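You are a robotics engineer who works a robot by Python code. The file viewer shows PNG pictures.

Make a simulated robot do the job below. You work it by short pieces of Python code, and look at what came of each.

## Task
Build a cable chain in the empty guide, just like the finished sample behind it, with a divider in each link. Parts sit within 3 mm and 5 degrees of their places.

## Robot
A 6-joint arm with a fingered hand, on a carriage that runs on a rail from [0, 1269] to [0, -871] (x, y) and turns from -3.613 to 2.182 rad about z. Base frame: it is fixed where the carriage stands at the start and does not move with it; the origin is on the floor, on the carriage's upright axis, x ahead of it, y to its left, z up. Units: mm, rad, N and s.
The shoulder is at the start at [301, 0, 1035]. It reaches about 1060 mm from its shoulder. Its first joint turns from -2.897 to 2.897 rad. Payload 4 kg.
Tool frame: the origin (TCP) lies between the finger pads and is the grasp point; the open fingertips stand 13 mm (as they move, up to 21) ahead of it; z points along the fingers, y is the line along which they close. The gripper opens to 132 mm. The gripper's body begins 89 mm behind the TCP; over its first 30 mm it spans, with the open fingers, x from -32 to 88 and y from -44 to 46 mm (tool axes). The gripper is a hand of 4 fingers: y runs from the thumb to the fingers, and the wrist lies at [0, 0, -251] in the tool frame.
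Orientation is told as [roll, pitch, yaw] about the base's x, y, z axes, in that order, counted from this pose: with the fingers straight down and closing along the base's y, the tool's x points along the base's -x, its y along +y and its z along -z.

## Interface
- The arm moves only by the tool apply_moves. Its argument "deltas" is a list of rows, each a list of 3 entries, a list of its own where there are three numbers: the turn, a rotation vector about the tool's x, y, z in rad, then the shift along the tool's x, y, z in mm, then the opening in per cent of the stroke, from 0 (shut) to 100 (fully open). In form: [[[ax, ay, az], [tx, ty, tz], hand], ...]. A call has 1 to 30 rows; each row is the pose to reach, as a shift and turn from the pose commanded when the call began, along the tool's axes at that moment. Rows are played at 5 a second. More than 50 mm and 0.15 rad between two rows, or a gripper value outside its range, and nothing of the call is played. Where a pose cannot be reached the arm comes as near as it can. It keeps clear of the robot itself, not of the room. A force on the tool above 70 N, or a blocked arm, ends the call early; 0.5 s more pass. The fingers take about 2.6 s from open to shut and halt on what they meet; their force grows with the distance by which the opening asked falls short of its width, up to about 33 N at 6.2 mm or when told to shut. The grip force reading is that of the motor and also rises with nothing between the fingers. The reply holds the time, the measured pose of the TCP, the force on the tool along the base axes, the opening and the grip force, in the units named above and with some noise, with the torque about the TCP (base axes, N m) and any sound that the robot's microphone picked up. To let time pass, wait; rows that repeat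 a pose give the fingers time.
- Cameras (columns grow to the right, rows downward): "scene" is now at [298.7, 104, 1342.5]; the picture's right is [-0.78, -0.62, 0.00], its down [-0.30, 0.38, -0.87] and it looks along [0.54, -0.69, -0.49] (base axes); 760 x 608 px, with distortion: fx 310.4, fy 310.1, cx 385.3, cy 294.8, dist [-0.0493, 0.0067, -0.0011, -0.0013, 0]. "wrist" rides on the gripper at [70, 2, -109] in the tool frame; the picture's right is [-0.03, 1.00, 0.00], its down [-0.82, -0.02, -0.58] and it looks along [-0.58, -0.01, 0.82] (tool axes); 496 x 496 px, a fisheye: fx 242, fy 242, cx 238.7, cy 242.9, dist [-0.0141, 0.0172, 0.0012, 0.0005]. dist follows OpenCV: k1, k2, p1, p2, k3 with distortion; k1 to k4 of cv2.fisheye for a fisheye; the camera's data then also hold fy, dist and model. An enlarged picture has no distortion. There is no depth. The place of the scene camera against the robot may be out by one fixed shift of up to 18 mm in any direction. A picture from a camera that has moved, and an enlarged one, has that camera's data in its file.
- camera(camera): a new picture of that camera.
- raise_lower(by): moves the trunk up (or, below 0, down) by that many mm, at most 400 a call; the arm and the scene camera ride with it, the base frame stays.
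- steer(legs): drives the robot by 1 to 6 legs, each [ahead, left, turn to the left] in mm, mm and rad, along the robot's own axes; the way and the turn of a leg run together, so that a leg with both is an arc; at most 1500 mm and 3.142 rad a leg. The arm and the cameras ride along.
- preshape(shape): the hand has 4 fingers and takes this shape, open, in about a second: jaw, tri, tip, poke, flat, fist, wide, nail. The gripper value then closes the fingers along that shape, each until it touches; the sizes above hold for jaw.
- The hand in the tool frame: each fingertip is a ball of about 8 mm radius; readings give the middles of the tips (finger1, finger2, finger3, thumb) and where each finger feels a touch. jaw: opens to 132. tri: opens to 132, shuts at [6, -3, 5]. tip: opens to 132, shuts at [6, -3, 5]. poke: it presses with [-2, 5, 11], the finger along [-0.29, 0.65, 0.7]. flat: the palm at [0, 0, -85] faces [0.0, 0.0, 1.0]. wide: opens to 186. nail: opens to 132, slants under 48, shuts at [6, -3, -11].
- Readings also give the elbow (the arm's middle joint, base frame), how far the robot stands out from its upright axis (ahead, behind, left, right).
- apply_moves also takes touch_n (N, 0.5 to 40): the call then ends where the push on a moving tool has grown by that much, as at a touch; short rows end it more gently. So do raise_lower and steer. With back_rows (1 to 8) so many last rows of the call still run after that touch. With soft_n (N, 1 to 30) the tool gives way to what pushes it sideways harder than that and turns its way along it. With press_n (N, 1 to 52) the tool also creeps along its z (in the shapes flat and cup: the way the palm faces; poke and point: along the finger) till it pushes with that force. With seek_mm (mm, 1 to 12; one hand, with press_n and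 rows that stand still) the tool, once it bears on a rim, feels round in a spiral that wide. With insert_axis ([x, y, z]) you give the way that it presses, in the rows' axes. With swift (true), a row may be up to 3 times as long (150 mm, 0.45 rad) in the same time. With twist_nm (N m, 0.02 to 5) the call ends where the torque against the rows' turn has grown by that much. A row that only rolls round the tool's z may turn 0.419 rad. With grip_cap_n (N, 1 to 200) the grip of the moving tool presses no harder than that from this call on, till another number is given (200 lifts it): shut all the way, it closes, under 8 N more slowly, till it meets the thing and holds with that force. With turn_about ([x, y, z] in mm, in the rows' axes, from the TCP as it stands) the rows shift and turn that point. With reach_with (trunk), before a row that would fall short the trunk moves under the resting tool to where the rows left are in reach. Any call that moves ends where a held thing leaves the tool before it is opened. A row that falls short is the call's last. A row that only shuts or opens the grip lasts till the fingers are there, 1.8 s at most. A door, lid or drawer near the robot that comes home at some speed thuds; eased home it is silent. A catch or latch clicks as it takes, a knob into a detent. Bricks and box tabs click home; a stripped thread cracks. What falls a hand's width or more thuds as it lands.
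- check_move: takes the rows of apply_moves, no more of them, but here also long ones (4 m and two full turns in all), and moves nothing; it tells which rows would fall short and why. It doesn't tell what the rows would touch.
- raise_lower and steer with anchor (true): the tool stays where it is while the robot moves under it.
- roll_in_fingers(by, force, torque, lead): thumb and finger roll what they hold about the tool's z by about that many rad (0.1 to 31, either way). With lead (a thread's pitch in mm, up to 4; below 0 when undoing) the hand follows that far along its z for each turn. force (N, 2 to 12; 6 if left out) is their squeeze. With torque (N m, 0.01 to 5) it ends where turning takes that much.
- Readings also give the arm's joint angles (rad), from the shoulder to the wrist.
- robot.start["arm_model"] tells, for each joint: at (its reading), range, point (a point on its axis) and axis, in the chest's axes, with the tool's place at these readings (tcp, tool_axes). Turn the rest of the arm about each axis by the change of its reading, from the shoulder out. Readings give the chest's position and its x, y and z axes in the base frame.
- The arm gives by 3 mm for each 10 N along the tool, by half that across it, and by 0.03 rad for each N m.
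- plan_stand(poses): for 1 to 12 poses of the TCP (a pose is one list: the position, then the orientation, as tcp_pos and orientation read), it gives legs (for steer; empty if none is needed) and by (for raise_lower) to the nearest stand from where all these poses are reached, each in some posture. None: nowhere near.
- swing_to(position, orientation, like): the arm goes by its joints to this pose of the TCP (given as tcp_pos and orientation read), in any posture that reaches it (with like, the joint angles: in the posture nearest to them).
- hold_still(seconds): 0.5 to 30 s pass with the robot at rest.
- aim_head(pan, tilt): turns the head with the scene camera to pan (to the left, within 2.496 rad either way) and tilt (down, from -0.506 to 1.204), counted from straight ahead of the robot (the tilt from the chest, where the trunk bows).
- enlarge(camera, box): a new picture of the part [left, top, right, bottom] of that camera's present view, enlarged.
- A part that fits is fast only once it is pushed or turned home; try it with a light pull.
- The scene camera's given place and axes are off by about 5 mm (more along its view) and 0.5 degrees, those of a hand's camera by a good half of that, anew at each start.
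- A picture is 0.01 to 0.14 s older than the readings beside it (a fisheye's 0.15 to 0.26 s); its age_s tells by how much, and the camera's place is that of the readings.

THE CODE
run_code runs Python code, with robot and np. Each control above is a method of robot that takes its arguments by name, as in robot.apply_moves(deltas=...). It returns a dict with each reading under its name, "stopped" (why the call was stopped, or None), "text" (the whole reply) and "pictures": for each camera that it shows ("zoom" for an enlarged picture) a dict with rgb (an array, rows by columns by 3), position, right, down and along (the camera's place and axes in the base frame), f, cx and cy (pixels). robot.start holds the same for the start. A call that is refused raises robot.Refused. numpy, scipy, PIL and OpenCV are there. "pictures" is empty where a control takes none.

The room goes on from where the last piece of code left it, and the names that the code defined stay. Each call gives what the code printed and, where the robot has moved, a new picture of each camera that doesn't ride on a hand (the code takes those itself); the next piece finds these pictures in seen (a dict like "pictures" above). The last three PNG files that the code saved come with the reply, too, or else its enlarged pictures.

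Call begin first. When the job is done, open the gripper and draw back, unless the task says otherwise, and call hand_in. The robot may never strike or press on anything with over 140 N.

Request:
begin()

```text
The code runs in /workdir/runs/start0.
clock: 0.0
tcp_pos: [407.2, -354.4, 1183.1]
orientation: [0.001, -0.001, 0.0]
contact_force: [0.4, 0.2, 0.0]
moment: [-0.01, 0.03, -0.04]
grip_width: 131.9
finger_force: 0.0
shape: jaw
fingertips: [[17.9, 73.4, 4.8], [-18.7, 74.3, 4.9], [-17.7, -74.1, 5.6], [17.8, -73.3, 4.7]]
joint angles: [1.279, -0.108, 0.0, 1.855, 0.0, 1.396, -2.85]
elbow: [298.7, 5.1, 1462.0]
trunk travel left (down, up): [-350.0, 278.0]
robot x, y, heading: [-2.2, 0.8, 0.005]
stands out: [457.0, 300.0, 1499.0, 1101.0]
chest position: [300.7, 0.6, 1034.4]
chest axes: [[1.0, 0.0, 0.0], [0.0, 1.0, 0.0], [0.0, 0.0, 1.0]]
head pan, tilt: [-0.902, 0.508]
at 0 s; pictures: scene
```

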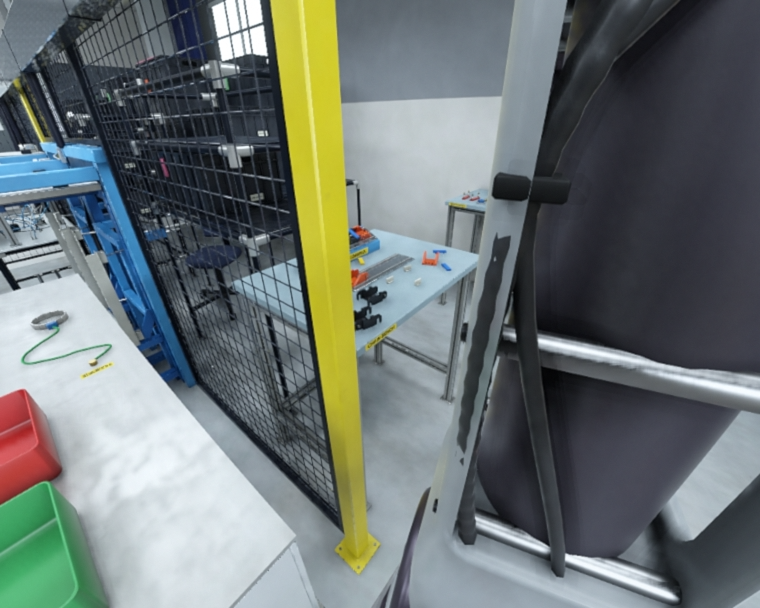

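```python
import json
for k,v in robot.start.items():
    if k not in ('pictures',): print(k, ':', v)
print({k:{a:b for a,b in v.items() if a!='rgb'} for k,v in robot.start['pictures'].items()})
from PIL import Image
def save(p,name):
    Image.fromarray(np.asarray(p['rgb']).astype(np.uint8)).save(name)
r=robot.camera(camera='wrist'); save(r['pictures']['wrist'],'w.png')
print({a:b for a,b in r['pictures']['wrist'].items() if a!='rgb'})
r=robot.enlarge(camera='scene',box=[300,200,500,360]); save(r['pictures']['zoom'],'z.png')
print({a:b for a,b in r['pictures']['zoom'].items() if a!='rgb'}, r['pictures']['zoom']['rgb'].shape)
```

```text
stopped : None
text : clock: 0.0
tcp_pos: [407.2, -354.4, 1183.1]
orientation: [0.001, -0.001, 0.0]
contact_force: [0.4, 0.2, 0.0]
moment: [-0.01, 0.03, -0.04]
grip_width: 131.9
finger_force: 0.0
shape: jaw
fingertips: [[17.9, 73.4, 4.8], [-18.7, 74.3, 4.9], [-17.7, -74.1, 5.6], [17.8, -73.3, 4.7]]
joint angles: [1.279, -0.108, 0.0, 1.855, 0.0, 1.396, -2.85]
elbow: [298.7, 5.1, 1462.0]
trunk travel left (down, up): [-350.0, 278.0]
robot x, y, heading: [-2.2, 0.8, 0.005]
stands out: [457.0, 300.0, 1499.0, 1101.0]
chest position: [300.7, 0.6, 1034.4]
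chest axes: [[1.0, 0.0, 0.0], [0.0, 1.0, 0.0], [0.0, 0.0, 1.0]]
head pan, tilt: [-0.902, 0.508]
clock : 0.0
tcp_pos : [407.2, -354.4, 1183.1]
orientation : [0.001, -0.001, 0.0]
contact_force : [0.4, 0.2, 0.0]
moment : [-0.01, 0.03, -0.04]
grip_width : 131.9
finger_force : 0.0
shape : jaw
fingertips : [[17.9, 73.4, 4.8], [-18.7, 74.3, 4.9], [-17.7, -74.1, 5.6], [17.8, -73.3, 4.7]]
joint angles : [1.279, -0.108, 0.0, 1.855, 0.0, 1.396, -2.85]
elbow : [298.7, 5.1, 1462.0]
trunk travel left (down, up) : [-350.0, 278.0]
robot x, y, heading : [-2.2, 0.8, 0.005]
stands out : [457.0, 300.0, 1499.0, 1101.0]
chest position : [300.7, 0.6, 1034.4]
chest axes : [[1.0, 0.0, 0.0], [0.0, 1.0, 0.0], [0.0, 0.0, 1.0]]
head pan, tilt : [-0.902, 0.508]
arm_model : {'at': [1.27863, -0.10856, 0.0, 1.85459, -0.00017, 1.39557, -2.84942], 'range': [[-2.86234, 2.86234], [-1.46608, 2.05949], [0.0, 0.0], [0.03491, 2.56563], [-2.86234, 2.86234], [-2.00713, 2.00713], [-3.00197, 3.00197]], 'point': [[0.0, 0.0, -162.5], [0.0, 0.0, 0.0], [-4.0, 13.2, 126.5], [-1.8, 5.9, 425.8], [34.4, -114.3, 444.3], [106.9, -355.4, 399.7], [106.9, -355.4, 329.7]], 'axis': [[0.0, 0.0, -1.0], [0.9576, 0.2881, 0.0], [0.0, 0.0, 0.0], [0.9576, 0.2881, 0.0], [0.2836, -0.9429, -0.1743], [0.9576, 0.2881, -0.0001], [-0.0001, 0.0, -1.0]], 'slides': [False, False, False, False, False, False, False], 'tcp': [106.9, -355.4, 148.4], 'tool_axes': [[-1.0, 0.0, 0.0001], [0.0, 1.0, 0.0], [-0.0001, 0.0, -1.0]]}
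{'scene': {'position': array([ 298.7,  104. , 1342.5]), 'right': array([-0.7843, -0.6204,  0.    ]), 'down': array([-0.302 ,  0.3818, -0.8735]), 'along': array([ 0.5419, -0.6851, -0.4868]), 'f': 310.4, 'cx': 385.3, 'cy': 294.8, 'fy': 310.1, 'dist': array([-0.0493,  0.0067, -0.0011, -0.0013,  0.    ]), 'model': 'radial', 'age_s': 0.116}, 'wrist': {'position': array([ 337.3, -352.9, 1291.1]), 'right': array([2.700e-02, 9.997e-01, 3.000e-04]), 'down': array([ 0.816 , -0.0223,  0.5775]), 'along': array([ 0.5773, -0.0154, -0.8164]), 'f': 242.0, 'cx': 238.7, 'cy': 242.9, 'fy': 242.0, 'dist': array([-0.0141,  0.0172,  0.0012,  0.0005]), 'model': 'fisheye', 'age_s': 0.176}}
{'position': array([ 337.3, -352.9, 1291.1]), 'right': array([2.700e-02, 9.997e-01, 3.000e-04]), 'down': array([ 0.816 , -0.0223,  0.5775]), 'along': array([ 0.5773, -0.0154, -0.8164]), 'f': 242.0, 'cx': 238.7, 'cy': 242.9, 'fy': 242.0, 'dist': array([-0.0141,  0.0172,  0.0012,  0.0005]), 'model': 'fisheye', 'age_s': 0.176}
{'position': array([ 298.7,  104. , 1342.5]), 'right': array([-0.7843, -0.6204,  0.    ]), 'down': array([-0.302 ,  0.3818, -0.8735]), 'along': array([ 0.5419, -0.6851, -0.4868]), 'f': 1162.8, 'cx': 323.2, 'cy': 359.4, 'age_s': 0.116} (607, 760, 3)
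at 0 s; pictures: w.png, z.png
```

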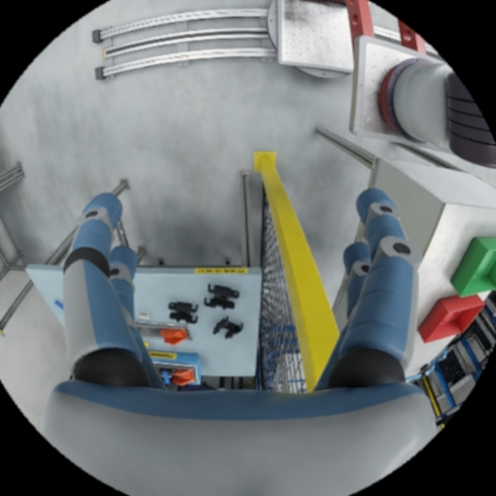

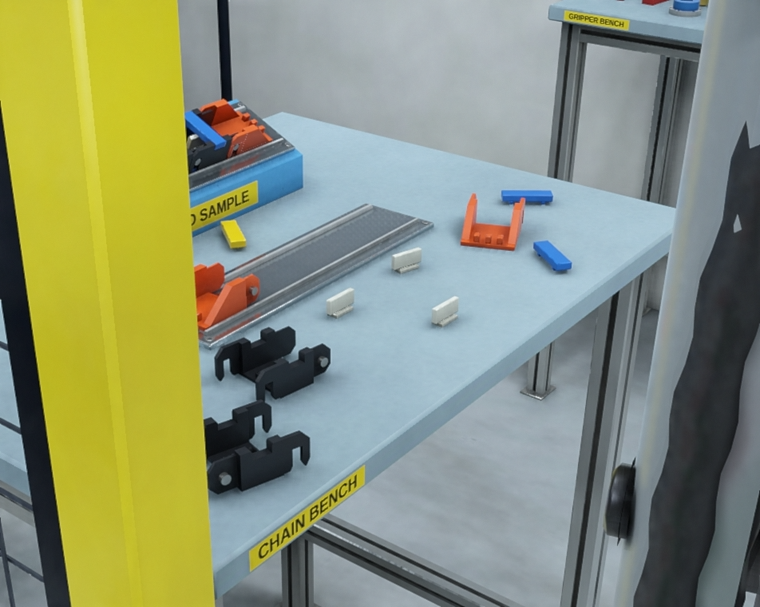

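```python
import cv2
from scipy.spatial.transform import Rotation as Rot
np.set_printoptions(precision=3,suppress=True,linewidth=150)
def camK(p):
    return np.array([[p['f'],0,p['cx']],[0,p.get('fy',p['f']),p['cy']],[0,0,1.]])
def camR(p):
    R=np.array([p['right'],p['down'],p['along']],float).T
    u,s,vt=np.linalg.svd(R); return u@vt
def ray(p,u,v):
    K=camK(p); pt=np.array([[[u,v]]],float)
    m=p.get('model')
    if m=='fisheye':
        x=(u-K[0,2])/K[0,0]; y=(v-K[1,2])/K[1,1]; td=np.hypot(x,y); k=p['dist']; t=td
        for i in range(20):
            t=td/(1+k[0]*t**2+k[1]*t**4+k[2]*t**6+k[3]*t**8)
        d=np.array([np.sin(t)*x/max(td,1e-9),np.sin(t)*y/max(td,1e-9),np.cos(t)])
    elif m=='radial':
        n=cv2.undistortPoints(pt,K,np.array(p['dist'],float))[0,0]; d=np.array([n[0],n[1],1])
    else:
        d=np.array([(u-K[0,2])/K[0,0],(v-K[1,2])/K[1,1],1])
    d=camR(p)@d; return np.array(p['position'],float), d/np.linalg.norm(d)
def onz(p,u,v,z):
    o,d=ray(p,u,v); return o+d*(z-o[2])/d[2]
def proj(p,P):
    P=np.atleast_2d(np.array(P,float)); c=(P-np.array(p['position']))@camR(p); K=camK(p); m=p.get('model')
    if m=='fisheye':
        r=np.hypot(c[:,0],c[:,1]); t=np.arctan2(r,c[:,2]); k=p['dist']
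        td=t*(1+k[0]*t**2+k[1]*t**4+k[2]*t**6+k[3]*t**8)
        return np.c_[K[0,0]*td*c[:,0]/np.maximum(r,1e-9)+K[0,2],K[1,1]*td*c[:,1]/np.maximum(r,1e-9)+K[1,2]]
    if m=='radial':
        return cv2.projectPoints(c,np.zeros(3),np.zeros(3),K,np.array(p['dist'],float))[0][:,0]
    return np.c_[K[0,0]*c[:,0]/c[:,2]+K[0,2],K[1,1]*c[:,1]/c[:,2]+K[1,2]]
def tri(rays):
    A=np.zeros((3,3));b=np.zeros(3)
    for o,d in rays:
        M=np.eye(3)-np.outer(d,d);A+=M;b+=M@o
    P=np.linalg.solve(A,b)
    return P,[round(float(np.linalg.norm(np.cross(P-o,d))),2) for o,d in rays]
S0=robot.start['pictures']['scene'];W0=robot.start['pictures']['wrist']
print('post',onz(S0,357,550,0),onz(W0,265,162,0))
print('table corner far right', tri([ray(S0,482,254),ray(W0,27,266)]))
print('label',tri([ray(S0,381,337),ray(W0,222,270)]))
print('link',tri([ray(S0,368,320),ray(W0,222,297)]))
print('fence far',onz(S0,190,385,0))
print('other table corner',tri([ray(S0,296,537),ray(W0,443,205)]))
```

```text
post [ 688.348 -224.504    0.   ] [ 711.779 -218.565    0.   ]
table corner far right (array([  700.295, -1022.525,   888.612]), [6.7, 6.7])
label (array([ 717.959, -403.018,  854.41 ]), [5.41, 5.41])
link (array([ 764.741, -403.929,  893.224]), [10.02, 10.02])
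fence far [2016.541 -206.152    0.   ]
other table corner (array([480.159,  41.551, 959.168]), [10.22, 10.22])
at 0 s; pictures: none, as the robot has not moved
```

```python
r=robot.steer(legs=[[0,-560,0]]); print(r['text'])
r=robot.aim_head(pan=0.0,tilt=0.7); print(r['text'])
r=robot.camera(camera='wrist'); save(r['pictures']['wrist'],'w.png')
```

```text
clock: 3.3
tcp_pos: [408.4, -912.2, 1183.1]
orientation: [-0.001, 0.0, 0.003]
contact_force: [0.3, 0.6, -0.2]
moment: [0.01, -0.02, -0.02]
grip_width: 131.9
finger_force: 0.0
shape: jaw
fingertips: [[17.9, 73.4, 4.8], [-18.7, 74.3, 4.9], [-17.7, -74.1, 5.6], [17.8, -73.3, 4.7]]
joint angles: [1.279, -0.108, 0.0, 1.854, 0.0, 1.396, -2.85]
elbow: [299.8, -550.3, 1459.6]
trunk travel left (down, up): [-350.0, 278.0]
robot x, y, heading: [2.0, -559.6, 0.004]
stands out: [456.0, 300.0, 2058.0, 543.0]
chest position: [301.7, -557.3, 1034.7]
chest axes: [[1.0, 0.0035, 0.0], [-0.0035, 1.0, 0.0], [0.0, 0.0, 1.0]]
head pan, tilt: [-0.902, 0.508]
clock: 4.9
tcp_pos: [408.5, -912.7, 1183.0]
orientation: [-0.001, 0.0, 0.003]
contact_force: [0.4, -0.7, 0.2]
moment: [-0.01, 0.01, 0.02]
grip_width: 131.9
finger_force: 0.2
shape: jaw
fingertips: [[17.9, 73.4, 4.8], [-18.7, 74.3, 4.9], [-17.7, -74.1, 5.6], [17.8, -73.3, 4.7]]
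joint angles: [1.279, -0.108, 0.0, 1.855, 0.0, 1.396, -2.85]
elbow: [298.4, -551.1, 1462.2]
trunk travel left (down, up): [-350.0, 278.0]
robot x, y, heading: [2.0, -560.0, 0.004]
stands out: [457.0, 300.0, 2058.0, 543.0]
chest position: [301.8, -557.8, 1034.7]
chest axes: [[1.0, 0.0035, 0.0], [-0.0035, 1.0, 0.0], [0.0, 0.0, 1.0]]
head pan, tilt: [-0.002, 0.7]
at 5 s; pictures: scene, w.png
```

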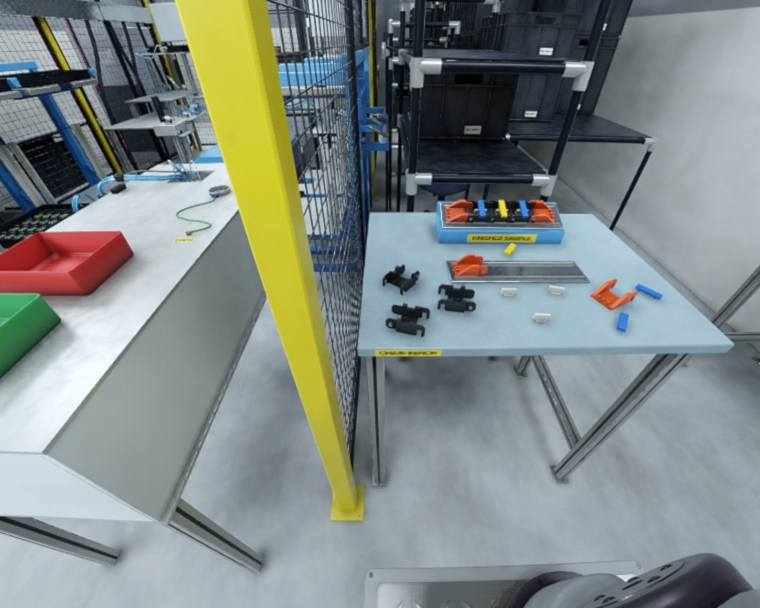

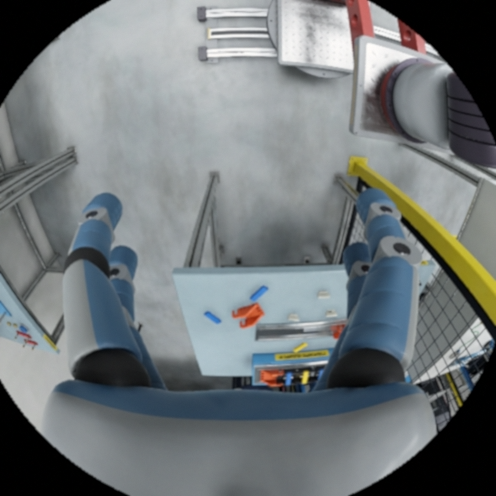

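```python
S1=seen['scene']; W1=r['pictures']['wrist']
print({a:b for a,b in S1.items() if a!='rgb'})
def zoom(cam,box,name=None):
    p=robot.enlarge(camera=cam,box=[int(b) for b in box])['pictures']['zoom']
    if name: save(p,name)
    return p
Z1=zoom('scene',[430,180,570,292],'z1.png')
Z2=zoom('scene',[370,240,510,352],'z2.png')
Z3=zoom('scene',[490,230,670,350],'z3.png')
print('corner',tri([ray(S1,733,344),ray(W1,173,269),ray(S0,482,254)]))
print('corner L',tri([ray(S1,359,349),ray(W0,260,269)]))
```

```text
{'position': array([ 332.1, -367.8, 1322.3]), 'right': array([ 0.002, -1.   ,  0.   ]), 'down': array([-0.644, -0.001, -0.765]), 'along': array([ 0.765,  0.001, -0.644]), 'f': 310.4, 'cx': 385.3, 'cy': 294.8, 'fy': 310.1, 'dist': array([-0.049,  0.007, -0.001, -0.001,  0.   ]), 'model': 'radial', 'age_s': 0.135}
corner (array([  723.251, -1080.105,   864.053]), [3.12, 4.74, 6.46])
corner L (array([ 766.052, -309.027,  806.336]), [1.81, 1.81])
at 5 s; pictures: z1.png, z2.png, z3.png
```

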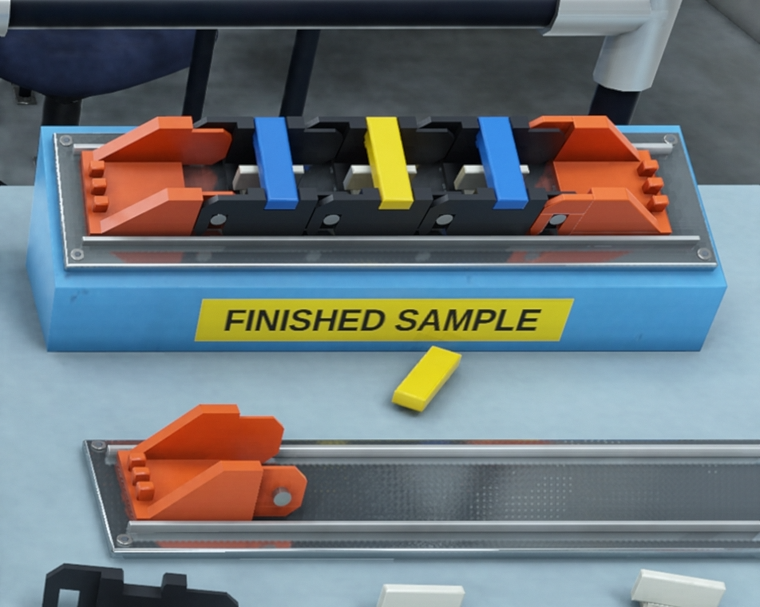

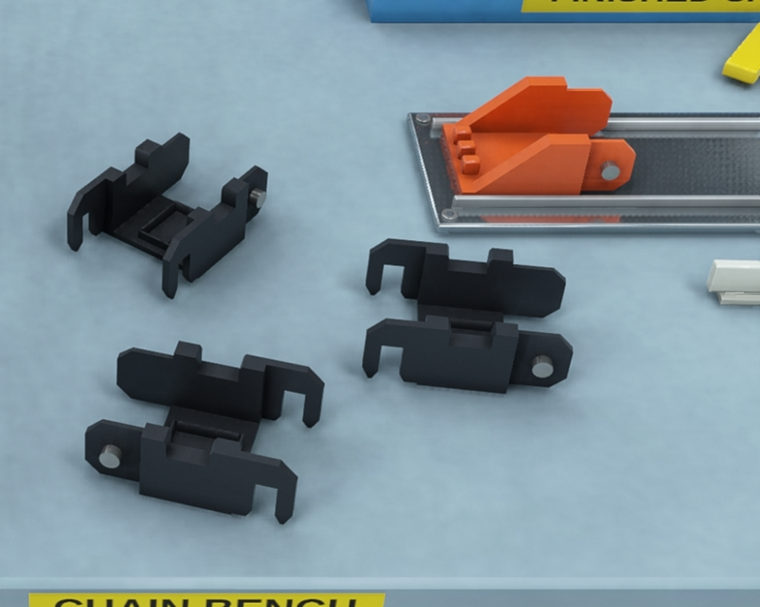

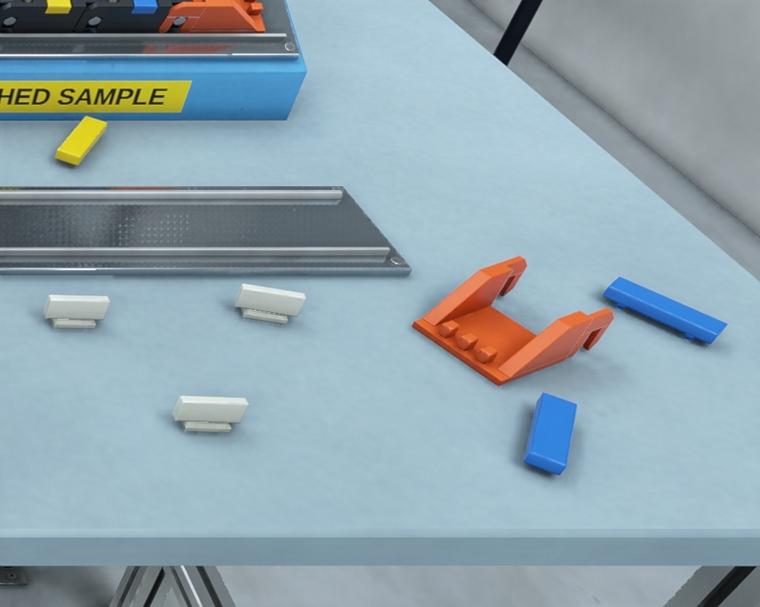

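```python
Z1=zoom('scene',[438,185,508,241],'z1.png')
Z2=zoom('scene',[498,185,568,241],'z2.png')
Z3=zoom('scene',[378,256,448,312],'z3.png')
print(Z1['f'],Z1['rgb'].shape)
```

```text
3278.0 (607, 760, 3)
at 5 s; pictures: z1.png, z2.png, z3.png
```

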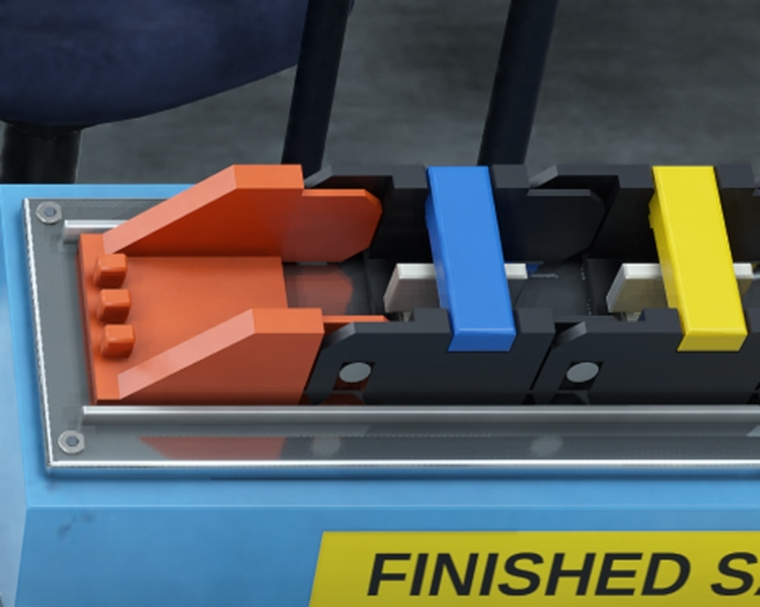

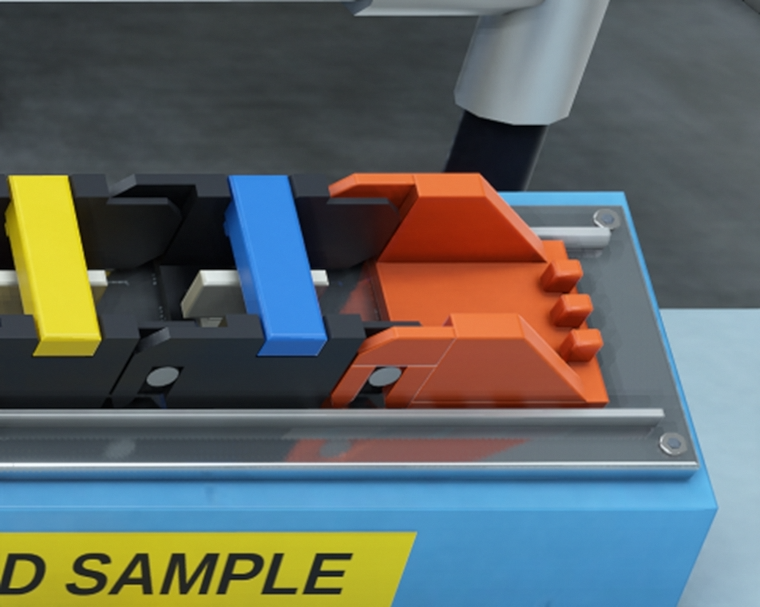

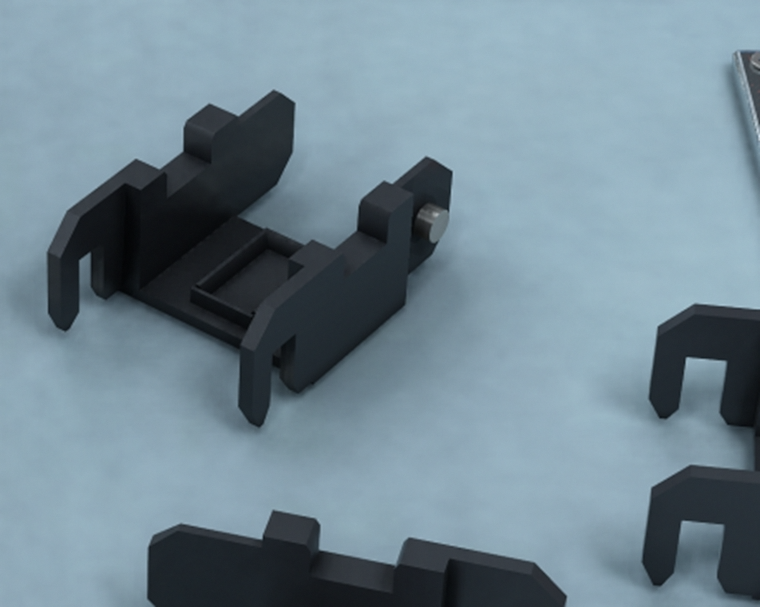

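```python
import time
R0=np.diag([-1.,1,-1])
def Rof(ori): return Rot.from_euler('xyz',ori).as_matrix()@R0
def oriof(R): return Rot.from_matrix(R@R0.T).as_euler('xyz')
def Ryaw(y,pitch=0,roll=0): return Rot.from_euler('z',y).as_matrix()@Rot.from_euler('xyz',[roll,pitch,0]).as_matrix()@R0
for n,(u,v) in dict(linkA=(401,285),linkB=(456,305),linkC=(408,326),brk=(469,274),gl0=(446,261),gl1=(452,281),gr0=(574,262),gr1=(588,282),d1=(509,295),d2=(556,294),d3=(542,321),end=(613,300),b1=(648,293),b2=(623,323),by=(511,250),s0=(439,243),s1=(560,243),tl=(359,349),tr=(733,344),bl=(369,212),br=(591,214)).items():
    print(n,onz(S1,u,v,864))
print(tri([ray(S1,542,318),ray(W1,323,295),ray(S0,418,283)]))
print(tri([ray(S1,623,322),ray(W1,259,293),ray(S0,446,267)]))
r=robot.hold_still(seconds=0.5); print(r.keys())
```

```text
linkA [ 913.462 -404.15   864.   ]
linkB [ 842.164 -523.461  864.   ]
linkC [ 777.613 -413.54   864.   ]
brk [ 958.364 -576.329  864.   ]
gl0 [1016.259 -527.05   864.   ]
gl1 [ 929.439 -528.767  864.   ]
gr0 [1014.335 -873.336  864.   ]
gr1 [ 926.566 -867.628  864.   ]
d1 [ 876.681 -652.956  864.   ]
d2 [ 880.333 -766.196  864.   ]
d3 [ 791.349 -698.036  864.   ]
end [ 858.664 -893.531  864.   ]
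b1 [ 883.969 -996.763  864.   ]
b2 [ 783.979 -873.284  864.   ]
by [1072.677 -718.865  864.   ]
s0 [1108.692 -520.688  864.   ]
s1 [1113.203 -877.982  864.   ]
tl [ 716.575 -317.081  864.   ]
tr [  721.414 -1074.473   864.   ]
bl [1311.427 -311.059  864.   ]
br [ 1310.744 -1076.057   864.   ]
(array([ 798.029, -699.027,  871.493]), [3.81, 11.02, 7.29])
(array([ 783.568, -870.565,  871.835]), [3.39, 7.54, 4.46])
dict_keys(['stopped', 'text', 'clock', 'tcp_pos', 'orientation', 'contact_force', 'mean force', 'moment', 'grip_width', 'finger_force', 'shape', 'fingertips', 'joint angles', 'elbow', 'trunk travel left (down, up)', 'robot x, y, heading', 'stands out', 'chest position', 'chest axes', 'head pan, tilt', 'pictures'])
at 5 s; pictures: scene
```

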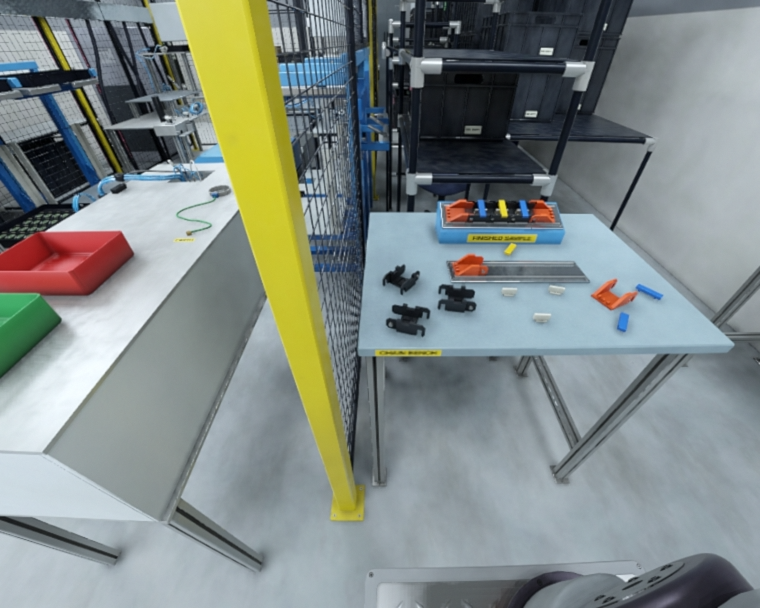

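```python
ST={}
def upd(r):
    ST['r']=r; ST['p']=np.array(r['tcp_pos'],float); ST['R']=Rof(r['orientation'])
    return r
def rd(t=0.5):
    return upd(robot.hold_still(seconds=t))
def brief(r):
    print('t',r['clock'],'p',np.array(r['tcp_pos']),'ori',np.array(r['orientation']),'F',np.array(r.get('mean force',r['contact_force'])),'M',np.array(r['moment']),'w',r['grip_width'],'gf',r['finger_force'],'stop',r['stopped'])
    for l in r['text'].split('\n'):
        k=l.split(':')[0]
        if k not in ('clock','tcp_pos','orientation','contact_force','mean force','moment','grip_width','finger_force','shape','fingertips','joint angles','elbow','trunk travel left (down, up)','robot x, y, heading','stands out','chest position','chest axes','head pan, tilt'): print('   >>',l)
CMD={'p':None,'R':None,'g':100}
def sync():
    CMD['p']=ST['p'].copy(); CMD['R']=ST['R'].copy()
def rows_to(p,R,g,step,astep,p0=None,Rs=None):
    p0=CMD['p'] if p0 is None else p0; Rs=CMD['R'] if Rs is None else Rs
    d=Rs.T@(np.array(p,float)-p0); rv=Rot.from_matrix(Rs.T@R).as_rotvec()
    n=max(1,int(np.ceil(np.linalg.norm(d)/step)),int(np.ceil(np.linalg.norm(rv)/astep)))
    return d,rv,n
def move(p=None,R=None,g=None,step=30,astep=0.1,hold=0,quiet=False,**kw):
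    p=CMD['p'].copy() if p is None else np.array(p,float); R=CMD['R'].copy() if R is None else R
    g=CMD['g'] if g is None else g
    while True:
        d,rv,n=rows_to(p,R,g,step,astep)
        m=min(n,30-hold)
        rows=[[(rv*(i+1)/n).tolist(),(d*(i+1)/n).tolist(),float(g)] for i in range(m)]
        if m==n: rows+= [rows[-1]]*hold
        r=upd(robot.apply_moves(deltas=rows,**kw)); CMD['g']=g
        if r['stopped'] or kw.get('press_n') or kw.get('soft_n'):
            sync(); break
        CMD['p']=CMD['p']+CMD['R']@(d*m/n); CMD['R']=CMD['R']@Rot.from_rotvec(rv*m/n).as_matrix()
        if m==n: break
    if not quiet: brief(r)
    return r
def chk(p,R):
    d,rv,n=rows_to(p,R,0,1,1)
    n=8
    rows=[[(rv*(i+1)/n).tolist(),(d*(i+1)/n).tolist(),float(CMD['g'])] for i in range(n)]
    r=robot.check_move(deltas=rows); print(r['text']); return r
r=upd(robot.steer(legs=[[0,-140,0]])); brief(r); sync()
chk([850,-700,1050],Ryaw(0))
r=move([600,-800,1150],Ryaw(0))
r=move([850,-700,1050],Ryaw(0),hold=2)
print(r['text'])
W=robot.camera(camera='wrist')['pictures']['wrist']; save(W,'w.png')
```

```text
t 6.9 p [  408.  -1051.2  1184.4] ori [-0.001  0.     0.003] F [-0.3  0.3 -0.2] M [ 0.01  0.01 -0.01] w 131.9 gf 0.2 stop None
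every row is in reach
fingertips at the last pose, as now bent (base frame): [[833.0, -625.0, 1044.0], [869.0, -625.0, 1044.0], [869.0, -773.0, 1044.0], [833.0, -773.0, 1044.0]]
t 9.5 p [ 600.4 -797.7 1150.5] ori [-0.003  0.003  0.004] F [-0.6  0.1  0.1] M [ 0.01 -0.02 -0.02] w 131.9 gf 0.1 stop None
   >> joints allow a turn about the tool's z of: [4.887, -1.047]
t 12.2 p [ 848.2 -699.  1050.3] ori [-0.001  0.001  0.004] F [ 0.38  0.06 -0.23] M [-0.02  0.02 -0.03] w 131.9 gf 0.0 stop None
   >> joints allow a turn about the tool's z of: [4.538, -1.396]
clock: 12.2
tcp_pos: [848.2, -699.0, 1050.3]
orientation: [-0.001, 0.001, 0.004]
contact_force: [0.1, -1.0, -0.1]
mean force: [0.38, 0.06, -0.23]
moment: [-0.02, 0.02, -0.03]
grip_width: 131.9
finger_force: 0.0
shape: jaw
fingertips: [[17.9, 73.4, 4.8], [-18.7, 74.3, 4.9], [-17.7, -74.1, 5.6], [17.8, -73.3, 4.7]]
joint angles: [0.009, 0.367, 0.0, 1.621, 0.0, 1.155, -1.58]
elbow: [490.4, -695.2, 1416.4]
joints allow a turn about the tool's z of: [4.538, -1.396]
trunk travel left (down, up): [-350.0, 278.0]
robot x, y, heading: [-3.3, -695.0, 0.006]
stands out: [894.0, 300.0, 2196.0, 405.0]
chest position: [300.6, -694.6, 1034.3]
chest axes: [[1.0, 0.0033, 0.0], [-0.0033, 1.0, 0.0], [0.0, 0.0, 1.0]]
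head pan, tilt: [-0.002, 0.7]
at 12 s; pictures: scene, w.png
```

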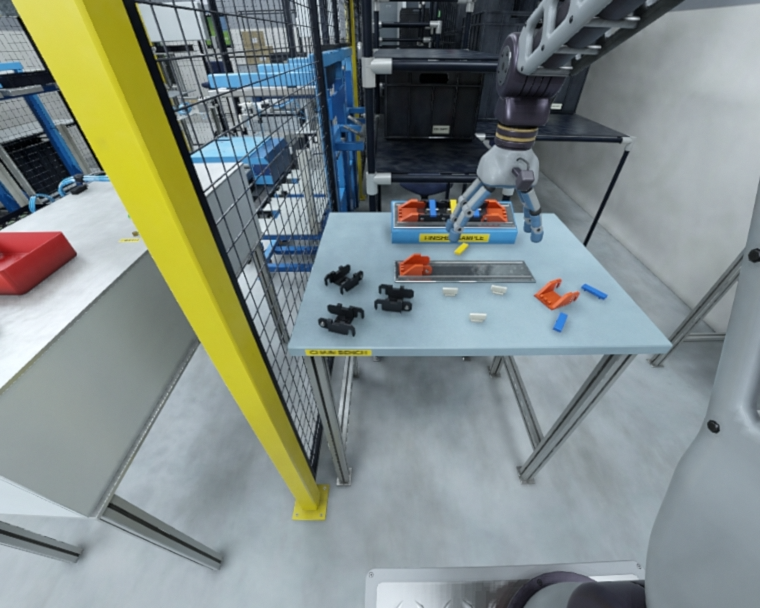

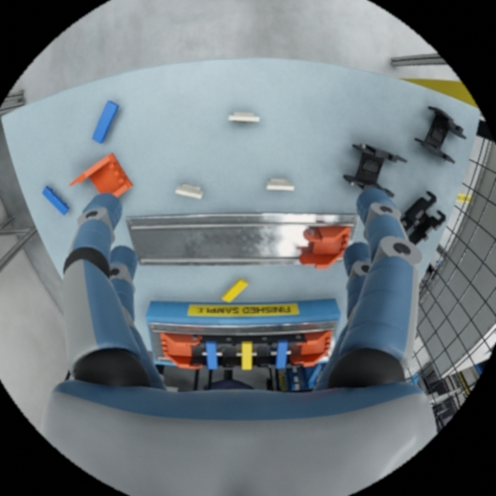

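```python
def info(p): print({a:b for a,b in p.items() if a!='rgb'},p['rgb'].shape)
info(W)
a=zoom('wrist',[195,300,295,400],'z1.png');info(a)
a=zoom('wrist',[280,195,370,285],'z2.png');info(a)
a=zoom('wrist',[215,90,275,150],'z3.png');info(a)
```

```text
{'position': array([ 780.9, -697.4, 1157.6]), 'right': array([ 0.022,  1.   , -0.001]), 'down': array([ 0.817, -0.017,  0.576]), 'along': array([ 0.576, -0.013, -0.817]), 'f': 242.0, 'cx': 238.7, 'cy': 242.9, 'fy': 242.0, 'dist': array([-0.014,  0.017,  0.001,  0.001]), 'model': 'fisheye', 'age_s': 0.16} (496, 496, 3)
{'position': array([ 780.9, -697.4, 1157.6]), 'right': array([ 0.022,  1.   , -0.001]), 'down': array([ 0.817, -0.017,  0.576]), 'along': array([ 0.576, -0.013, -0.817]), 'f': 921.4, 'cx': 218.2, 'cy': -222.0, 'age_s': 0.16} (496, 496, 3)
{'position': array([ 780.9, -697.4, 1157.6]), 'right': array([ 0.022,  1.   , -0.001]), 'down': array([ 0.817, -0.017,  0.576]), 'along': array([ 0.576, -0.013, -0.817]), 'f': 1122.8, 'cx': -194.0, 'cy': 263.4, 'age_s': 0.16} (496, 496, 3)
{'position': array([ 780.9, -697.4, 1157.6]), 'right': array([ 0.022,  1.   , -0.001]), 'down': array([ 0.817, -0.017,  0.576]), 'along': array([ 0.576, -0.013, -0.817]), 'f': 1473.2, 'cx': 202.4, 'cy': 1092.1, 'age_s': 0.16} (496, 496, 3)
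at 12 s; pictures: z1.png, z2.png, z3.png
```

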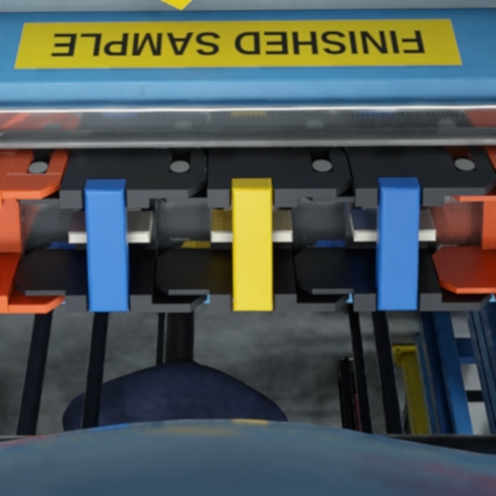

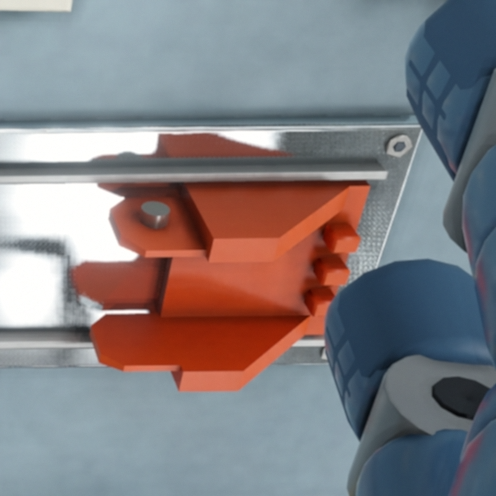

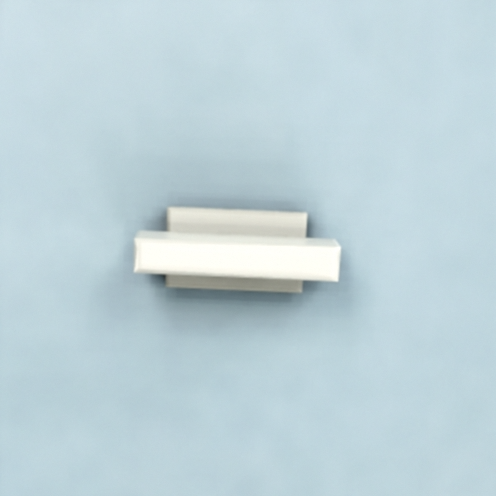

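```python
def wshot():
    r=robot.camera(camera='wrist'); p=r['pictures']['wrist']; ST['W']=p; return p
def look(P,half,cam='wrist',base=None,name=None):
    b=base if base is not None else (ST['W'] if cam=='wrist' else ST['S'])
    P=np.array(P,float)
    uv=proj(b,P)[0]; dist=np.linalg.norm(P-b['position'])
    h=max(half/dist*b['f'],12)
    H,Wd=b['rgb'].shape[:2]
    hx=h*Wd/H
    box=[max(0,uv[0]-hx),max(0,uv[1]-h),min(Wd,uv[0]+hx),min(H,uv[1]+h)]
    z=zoom(cam,np.round(box),name)
    z['tcp']=ST['p'].copy(); z['Rt']=ST['R'].copy()
    return z
def ortho(p,c,half,res=0.2,U=(0,-1,0),V=(-1,0,0)):
    # picture right = U, picture down = V  (default: as seen from the robot)
    hu,hv=(half,half) if np.isscalar(half) else half
    us=np.arange(-hu,hu+1e-6,res); vs=np.arange(-hv,hv+1e-6,res)
    uu,vv=np.meshgrid(us,vs)
    P=np.array(c,float)+uu[...,None]*np.array(U,float)+vv[...,None]*np.array(V,float)
    q=proj(p,P.reshape(-1,3)).reshape(uu.shape+(2,)).astype(np.float32)
    return cv2.remap(np.asarray(p['rgb']).astype(np.uint8),q[...,0],q[...,1],cv2.INTER_CUBIC)
def mosaic(ims,cols,name):
    h=max(i.shape[0] for i in ims)+4; w=max(i.shape[1] for i in ims)+4
    rows=(len(ims)+cols-1)//cols
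    M=np.full((rows*h,cols*w,3),255,np.uint8)
    for k,i in enumerate(ims):
        M[(k//cols)*h:(k//cols)*h+i.shape[0],(k%cols)*w:(k%cols)*w+i.shape[1]]=i
    Image.fromarray(M).save(name)
S2=seen['scene']
a=zoom('wrist',[280,195,370,285])
print(onz(a,400,145,868),onz(a,325,355,868))
print(onz(W,130,218,868),onz(W,141,262,868))
print(tri([ray(a,400,145),ray(Z2,0,0)]) if 0 else '')
Za=zoom('scene',[385,250,445,298],'z1.png')
Zb=zoom('scene',[490,250,550,298],'z2.png')
```

```text
[ 946.202 -526.69   868.   ] [1026.223 -529.124  868.   ]
[ 936.955 -860.466  868.   ] [1020.251 -864.439  868.   ]
at 12 s; pictures: z1.png, z2.png
```

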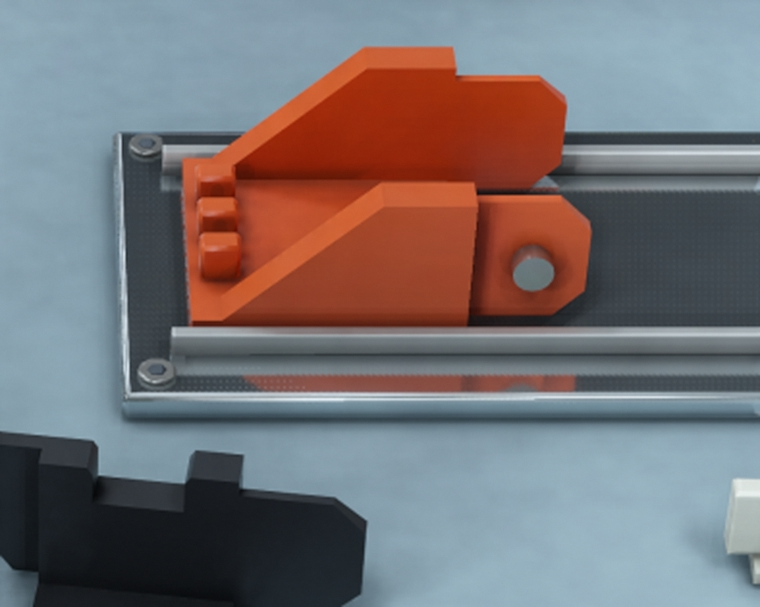

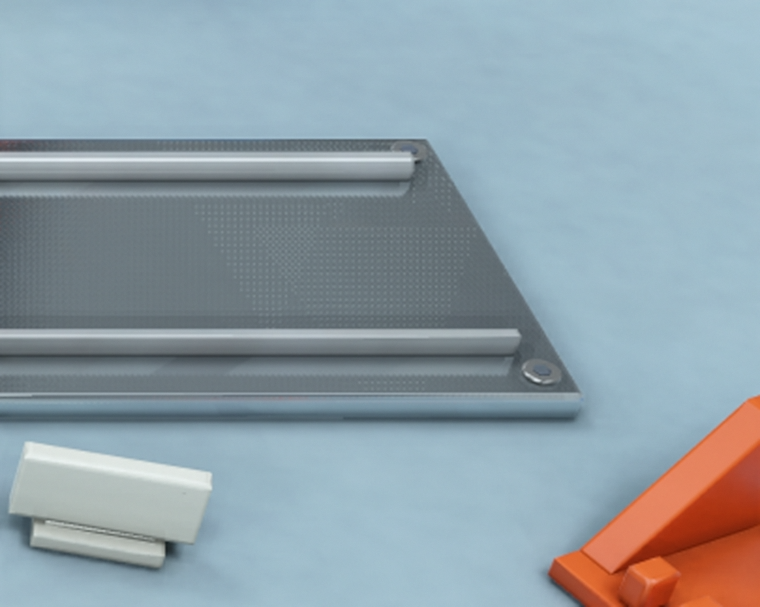

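```python
SCR=np.array([[945,-527,870],[1022,-528,870],[944,-857,870],[1021,-858,870.]])
CAL=[]
def calview(p,yaw,ids,pitch=0):
    r=move(p,Ryaw(yaw,pitch),hold=3,quiet=True); r=rd(0.5)
    w=wshot()
    print(len(CAL),r['stopped'],ST['p'],r['orientation'],r['joint angles'])
    e={'w':w,'p':ST['p'].copy(),'R':ST['R'].copy(),'z':{}}
    for i in ids: e['z'][i]=look(SCR[i],22)
    CAL.append(e)
calview([900,-560,1000],0,[0,1])
calview([990,-530,1000],0,[0,1])
calview([980,-560,1000],-np.pi/2,[0,1,2,3])
calview([980,-780,1000],-np.pi/2,[2,3])
calview([960,-850,1000],-np.pi,[2,3])
calview([960,-530,1010],-np.pi,[0,1])
ims=[]
for e in CAL:
    for i,z in e['z'].items(): ims.append(ortho(z,SCR[i],14,0.14))
mosaic(ims,5,'m.png')
mosaic([e['w']['rgb'] for e in CAL],3,'m2.png')
```

```text
0 None [ 901.  -558.4  998.8] [-0.001, 0.001, 0.004] [-0.222, 0.56, 0.0, 1.449, 0.0, 1.133, -1.349]
1 None [ 989.3 -529.6  999.4] [-0.001, 0.001, 0.004] [-0.234, 0.806, 0.0, 1.0, 0.0, 1.337, -1.337]
2 None [ 981.9 -558.6 1001.2] [0.002, 0.001, -1.568] [-0.195, 0.763, 0.0, 1.079, 0.0, 1.3, 0.197]
3 None [ 981.3 -778.8 1000.1] [0.002, 0.001, -1.568] [0.126, 0.737, 0.0, 1.129, 0.0, 1.276, -0.124]
4 None [ 962.2 -848.5  999.5] [0.003, 0.003, -3.141] [0.23, 0.714, 0.0, 1.173, -0.003, 1.253, 1.344]
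5 None [ 960.3 -528.5 1009.8] [-0.004, 0.002, -3.139] [-0.243, 0.716, 0.0, 1.141, 0.003, 1.283, 1.815]
at 32 s; pictures: scene, m.png, m2.png
```

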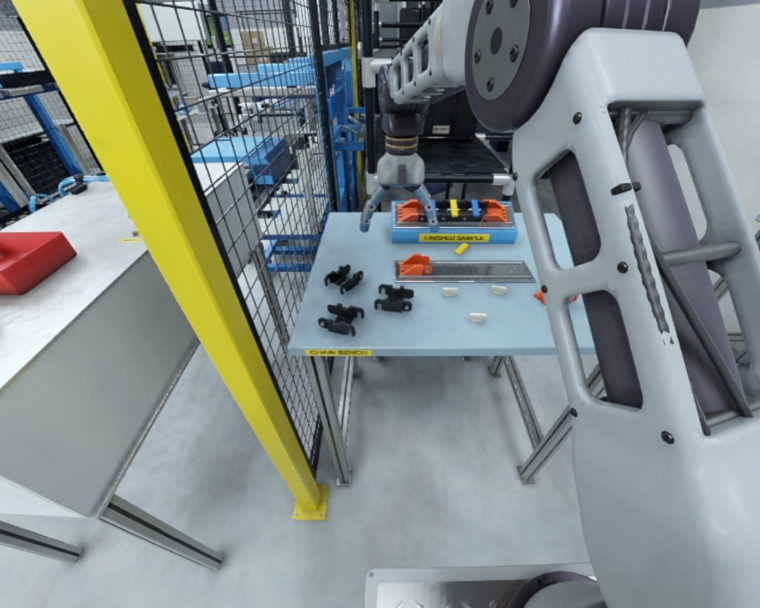

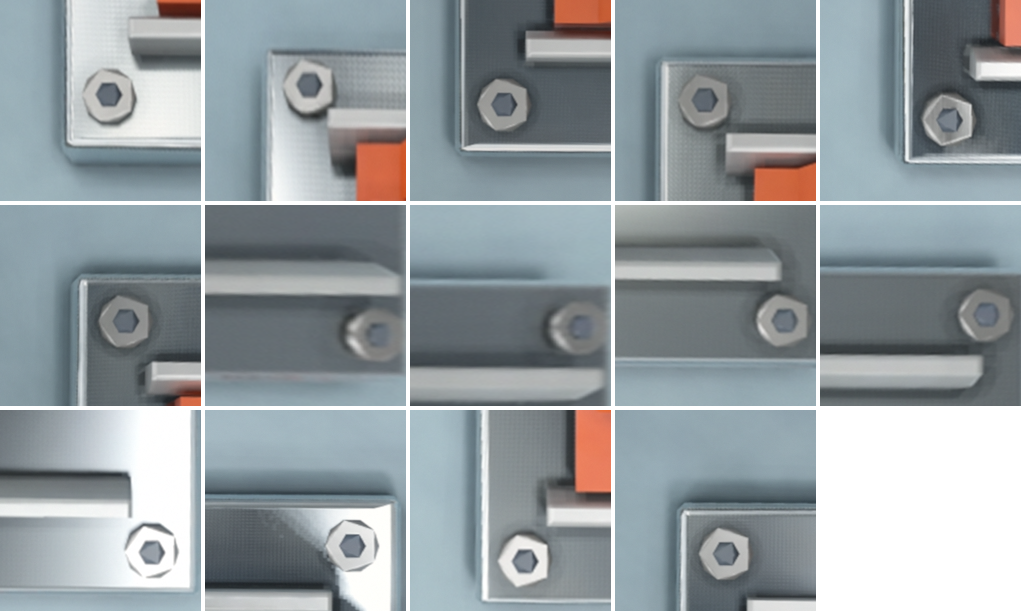

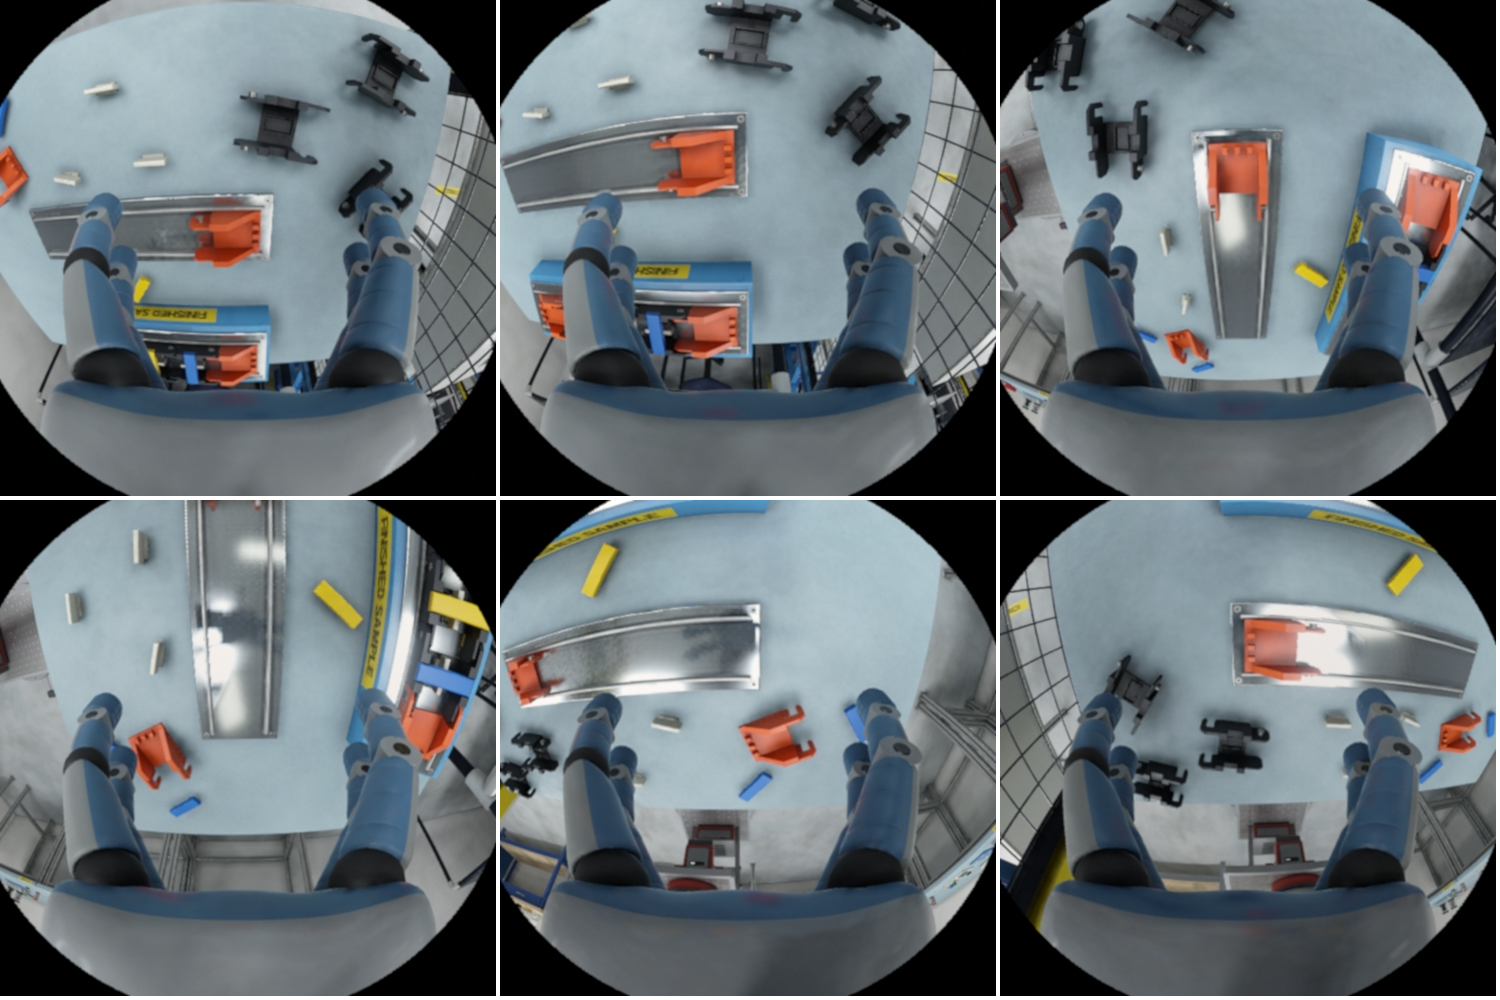

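```python
calview([975,-500,945],-np.pi/2,[0,1])
calview([985,-850,925],-np.pi/2,[2,3])
calview([985,-900,960],-np.pi/2,[2,3],pitch=0.4)
calview([960,-860,940],0,[2,3])
calview([940,-800,1000],0.8,[2,3])
ims=[]
for e in CAL[6:]:
    for i,z in e['z'].items(): ims.append(ortho(z,SCR[i],14,0.14))
mosaic(ims,5,'m.png')
for e in CAL:
    w=e['w']; Rc=camR(w)
    print(e['R'].T@(w['position']-e['p']), Rot.from_matrix(e['R'].T@Rc).as_rotvec(), [np.round(z['position']-w['position'],1).tolist() for z in e['z'].values()])
```

```text
6 None [ 974.5 -498.7  943.8] [-0.001, 0.0, -1.573] [-0.281, 0.824, 0.0, 1.114, -0.002, 1.208, 0.286]
7 None [ 987.2 -848.4  924.4] [-0.001, 0.0, -1.573] [0.22, 0.84, 0.0, 1.138, -0.003, 1.166, -0.215]
8 None [ 984.8 -897.6  959.9] [0.003, 0.402, -1.57] [0.417, 0.972, 0.0, 0.836, 0.368, 1.506, -0.469]
9 None [ 960.2 -859.6  941.2] [-0.002, -0.001, 0.001] [0.244, 0.763, 0.0, 1.246, -0.002, 1.133, -1.812]
10 None [ 941.7 -797.1 1001. ] [0.003, -0.005, 0.799] [0.164, 0.635, 0.0, 1.311, 0.005, 1.196, -2.532]
[  68.203    1.364 -108.333] [-0.479 -0.49   1.541] [[0.0, 0.0, 0.0], [0.0, 0.0, 0.0]]
[  69.597    2.67  -107.833] [-0.478 -0.492  1.541] [[0.0, 0.0, 0.0], [0.0, 0.0, 0.0]]
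[  68.801    2.306 -106.827] [-0.475 -0.493  1.541] [[0.0, 0.0, 0.0], [0.0, 0.0, 0.0], [0.0, 0.0, 0.0], [0.0, 0.0, 0.0]]
[  69.601    2.709 -107.325] [-0.478 -0.494  1.541] [[0.0, 0.0, 0.0], [0.0, 0.0, 0.0]]
[  69.524    1.566 -108.288] [-0.479 -0.49   1.539] [[0.0, 0.0, 0.0], [0.0, 0.0, 0.0]]
[  70.509    3.046 -108.972] [-0.478 -0.49   1.542] [[0.0, 0.0, 0.0], [0.0, 0.0, 0.0]]
[  69.705    1.938 -108.102] [-0.48  -0.492  1.539] [[0.0, 0.0, 0.0], [0.0, 0.0, 0.0]]
[  69.404    1.439 -108.501] [-0.479 -0.492  1.539] [[0.0, 0.0, 0.0], [0.0, 0.0, 0.0]]
[  67.952    2.141 -108.454] [-0.478 -0.492  1.54 ] [[0.0, 0.0, 0.0], [0.0, 0.0, 0.0]]
[  69.592    2.459 -105.575] [-0.477 -0.49   1.543] [[0.0, 0.0, 0.0], [0.0, 0.0, 0.0]]
[  71.357    2.22  -107.552] [-0.476 -0.489  1.539] [[0.0, 0.0, 0.0], [0.0, 0.0, 0.0]]
at 49 s; pictures: scene, m.png
```

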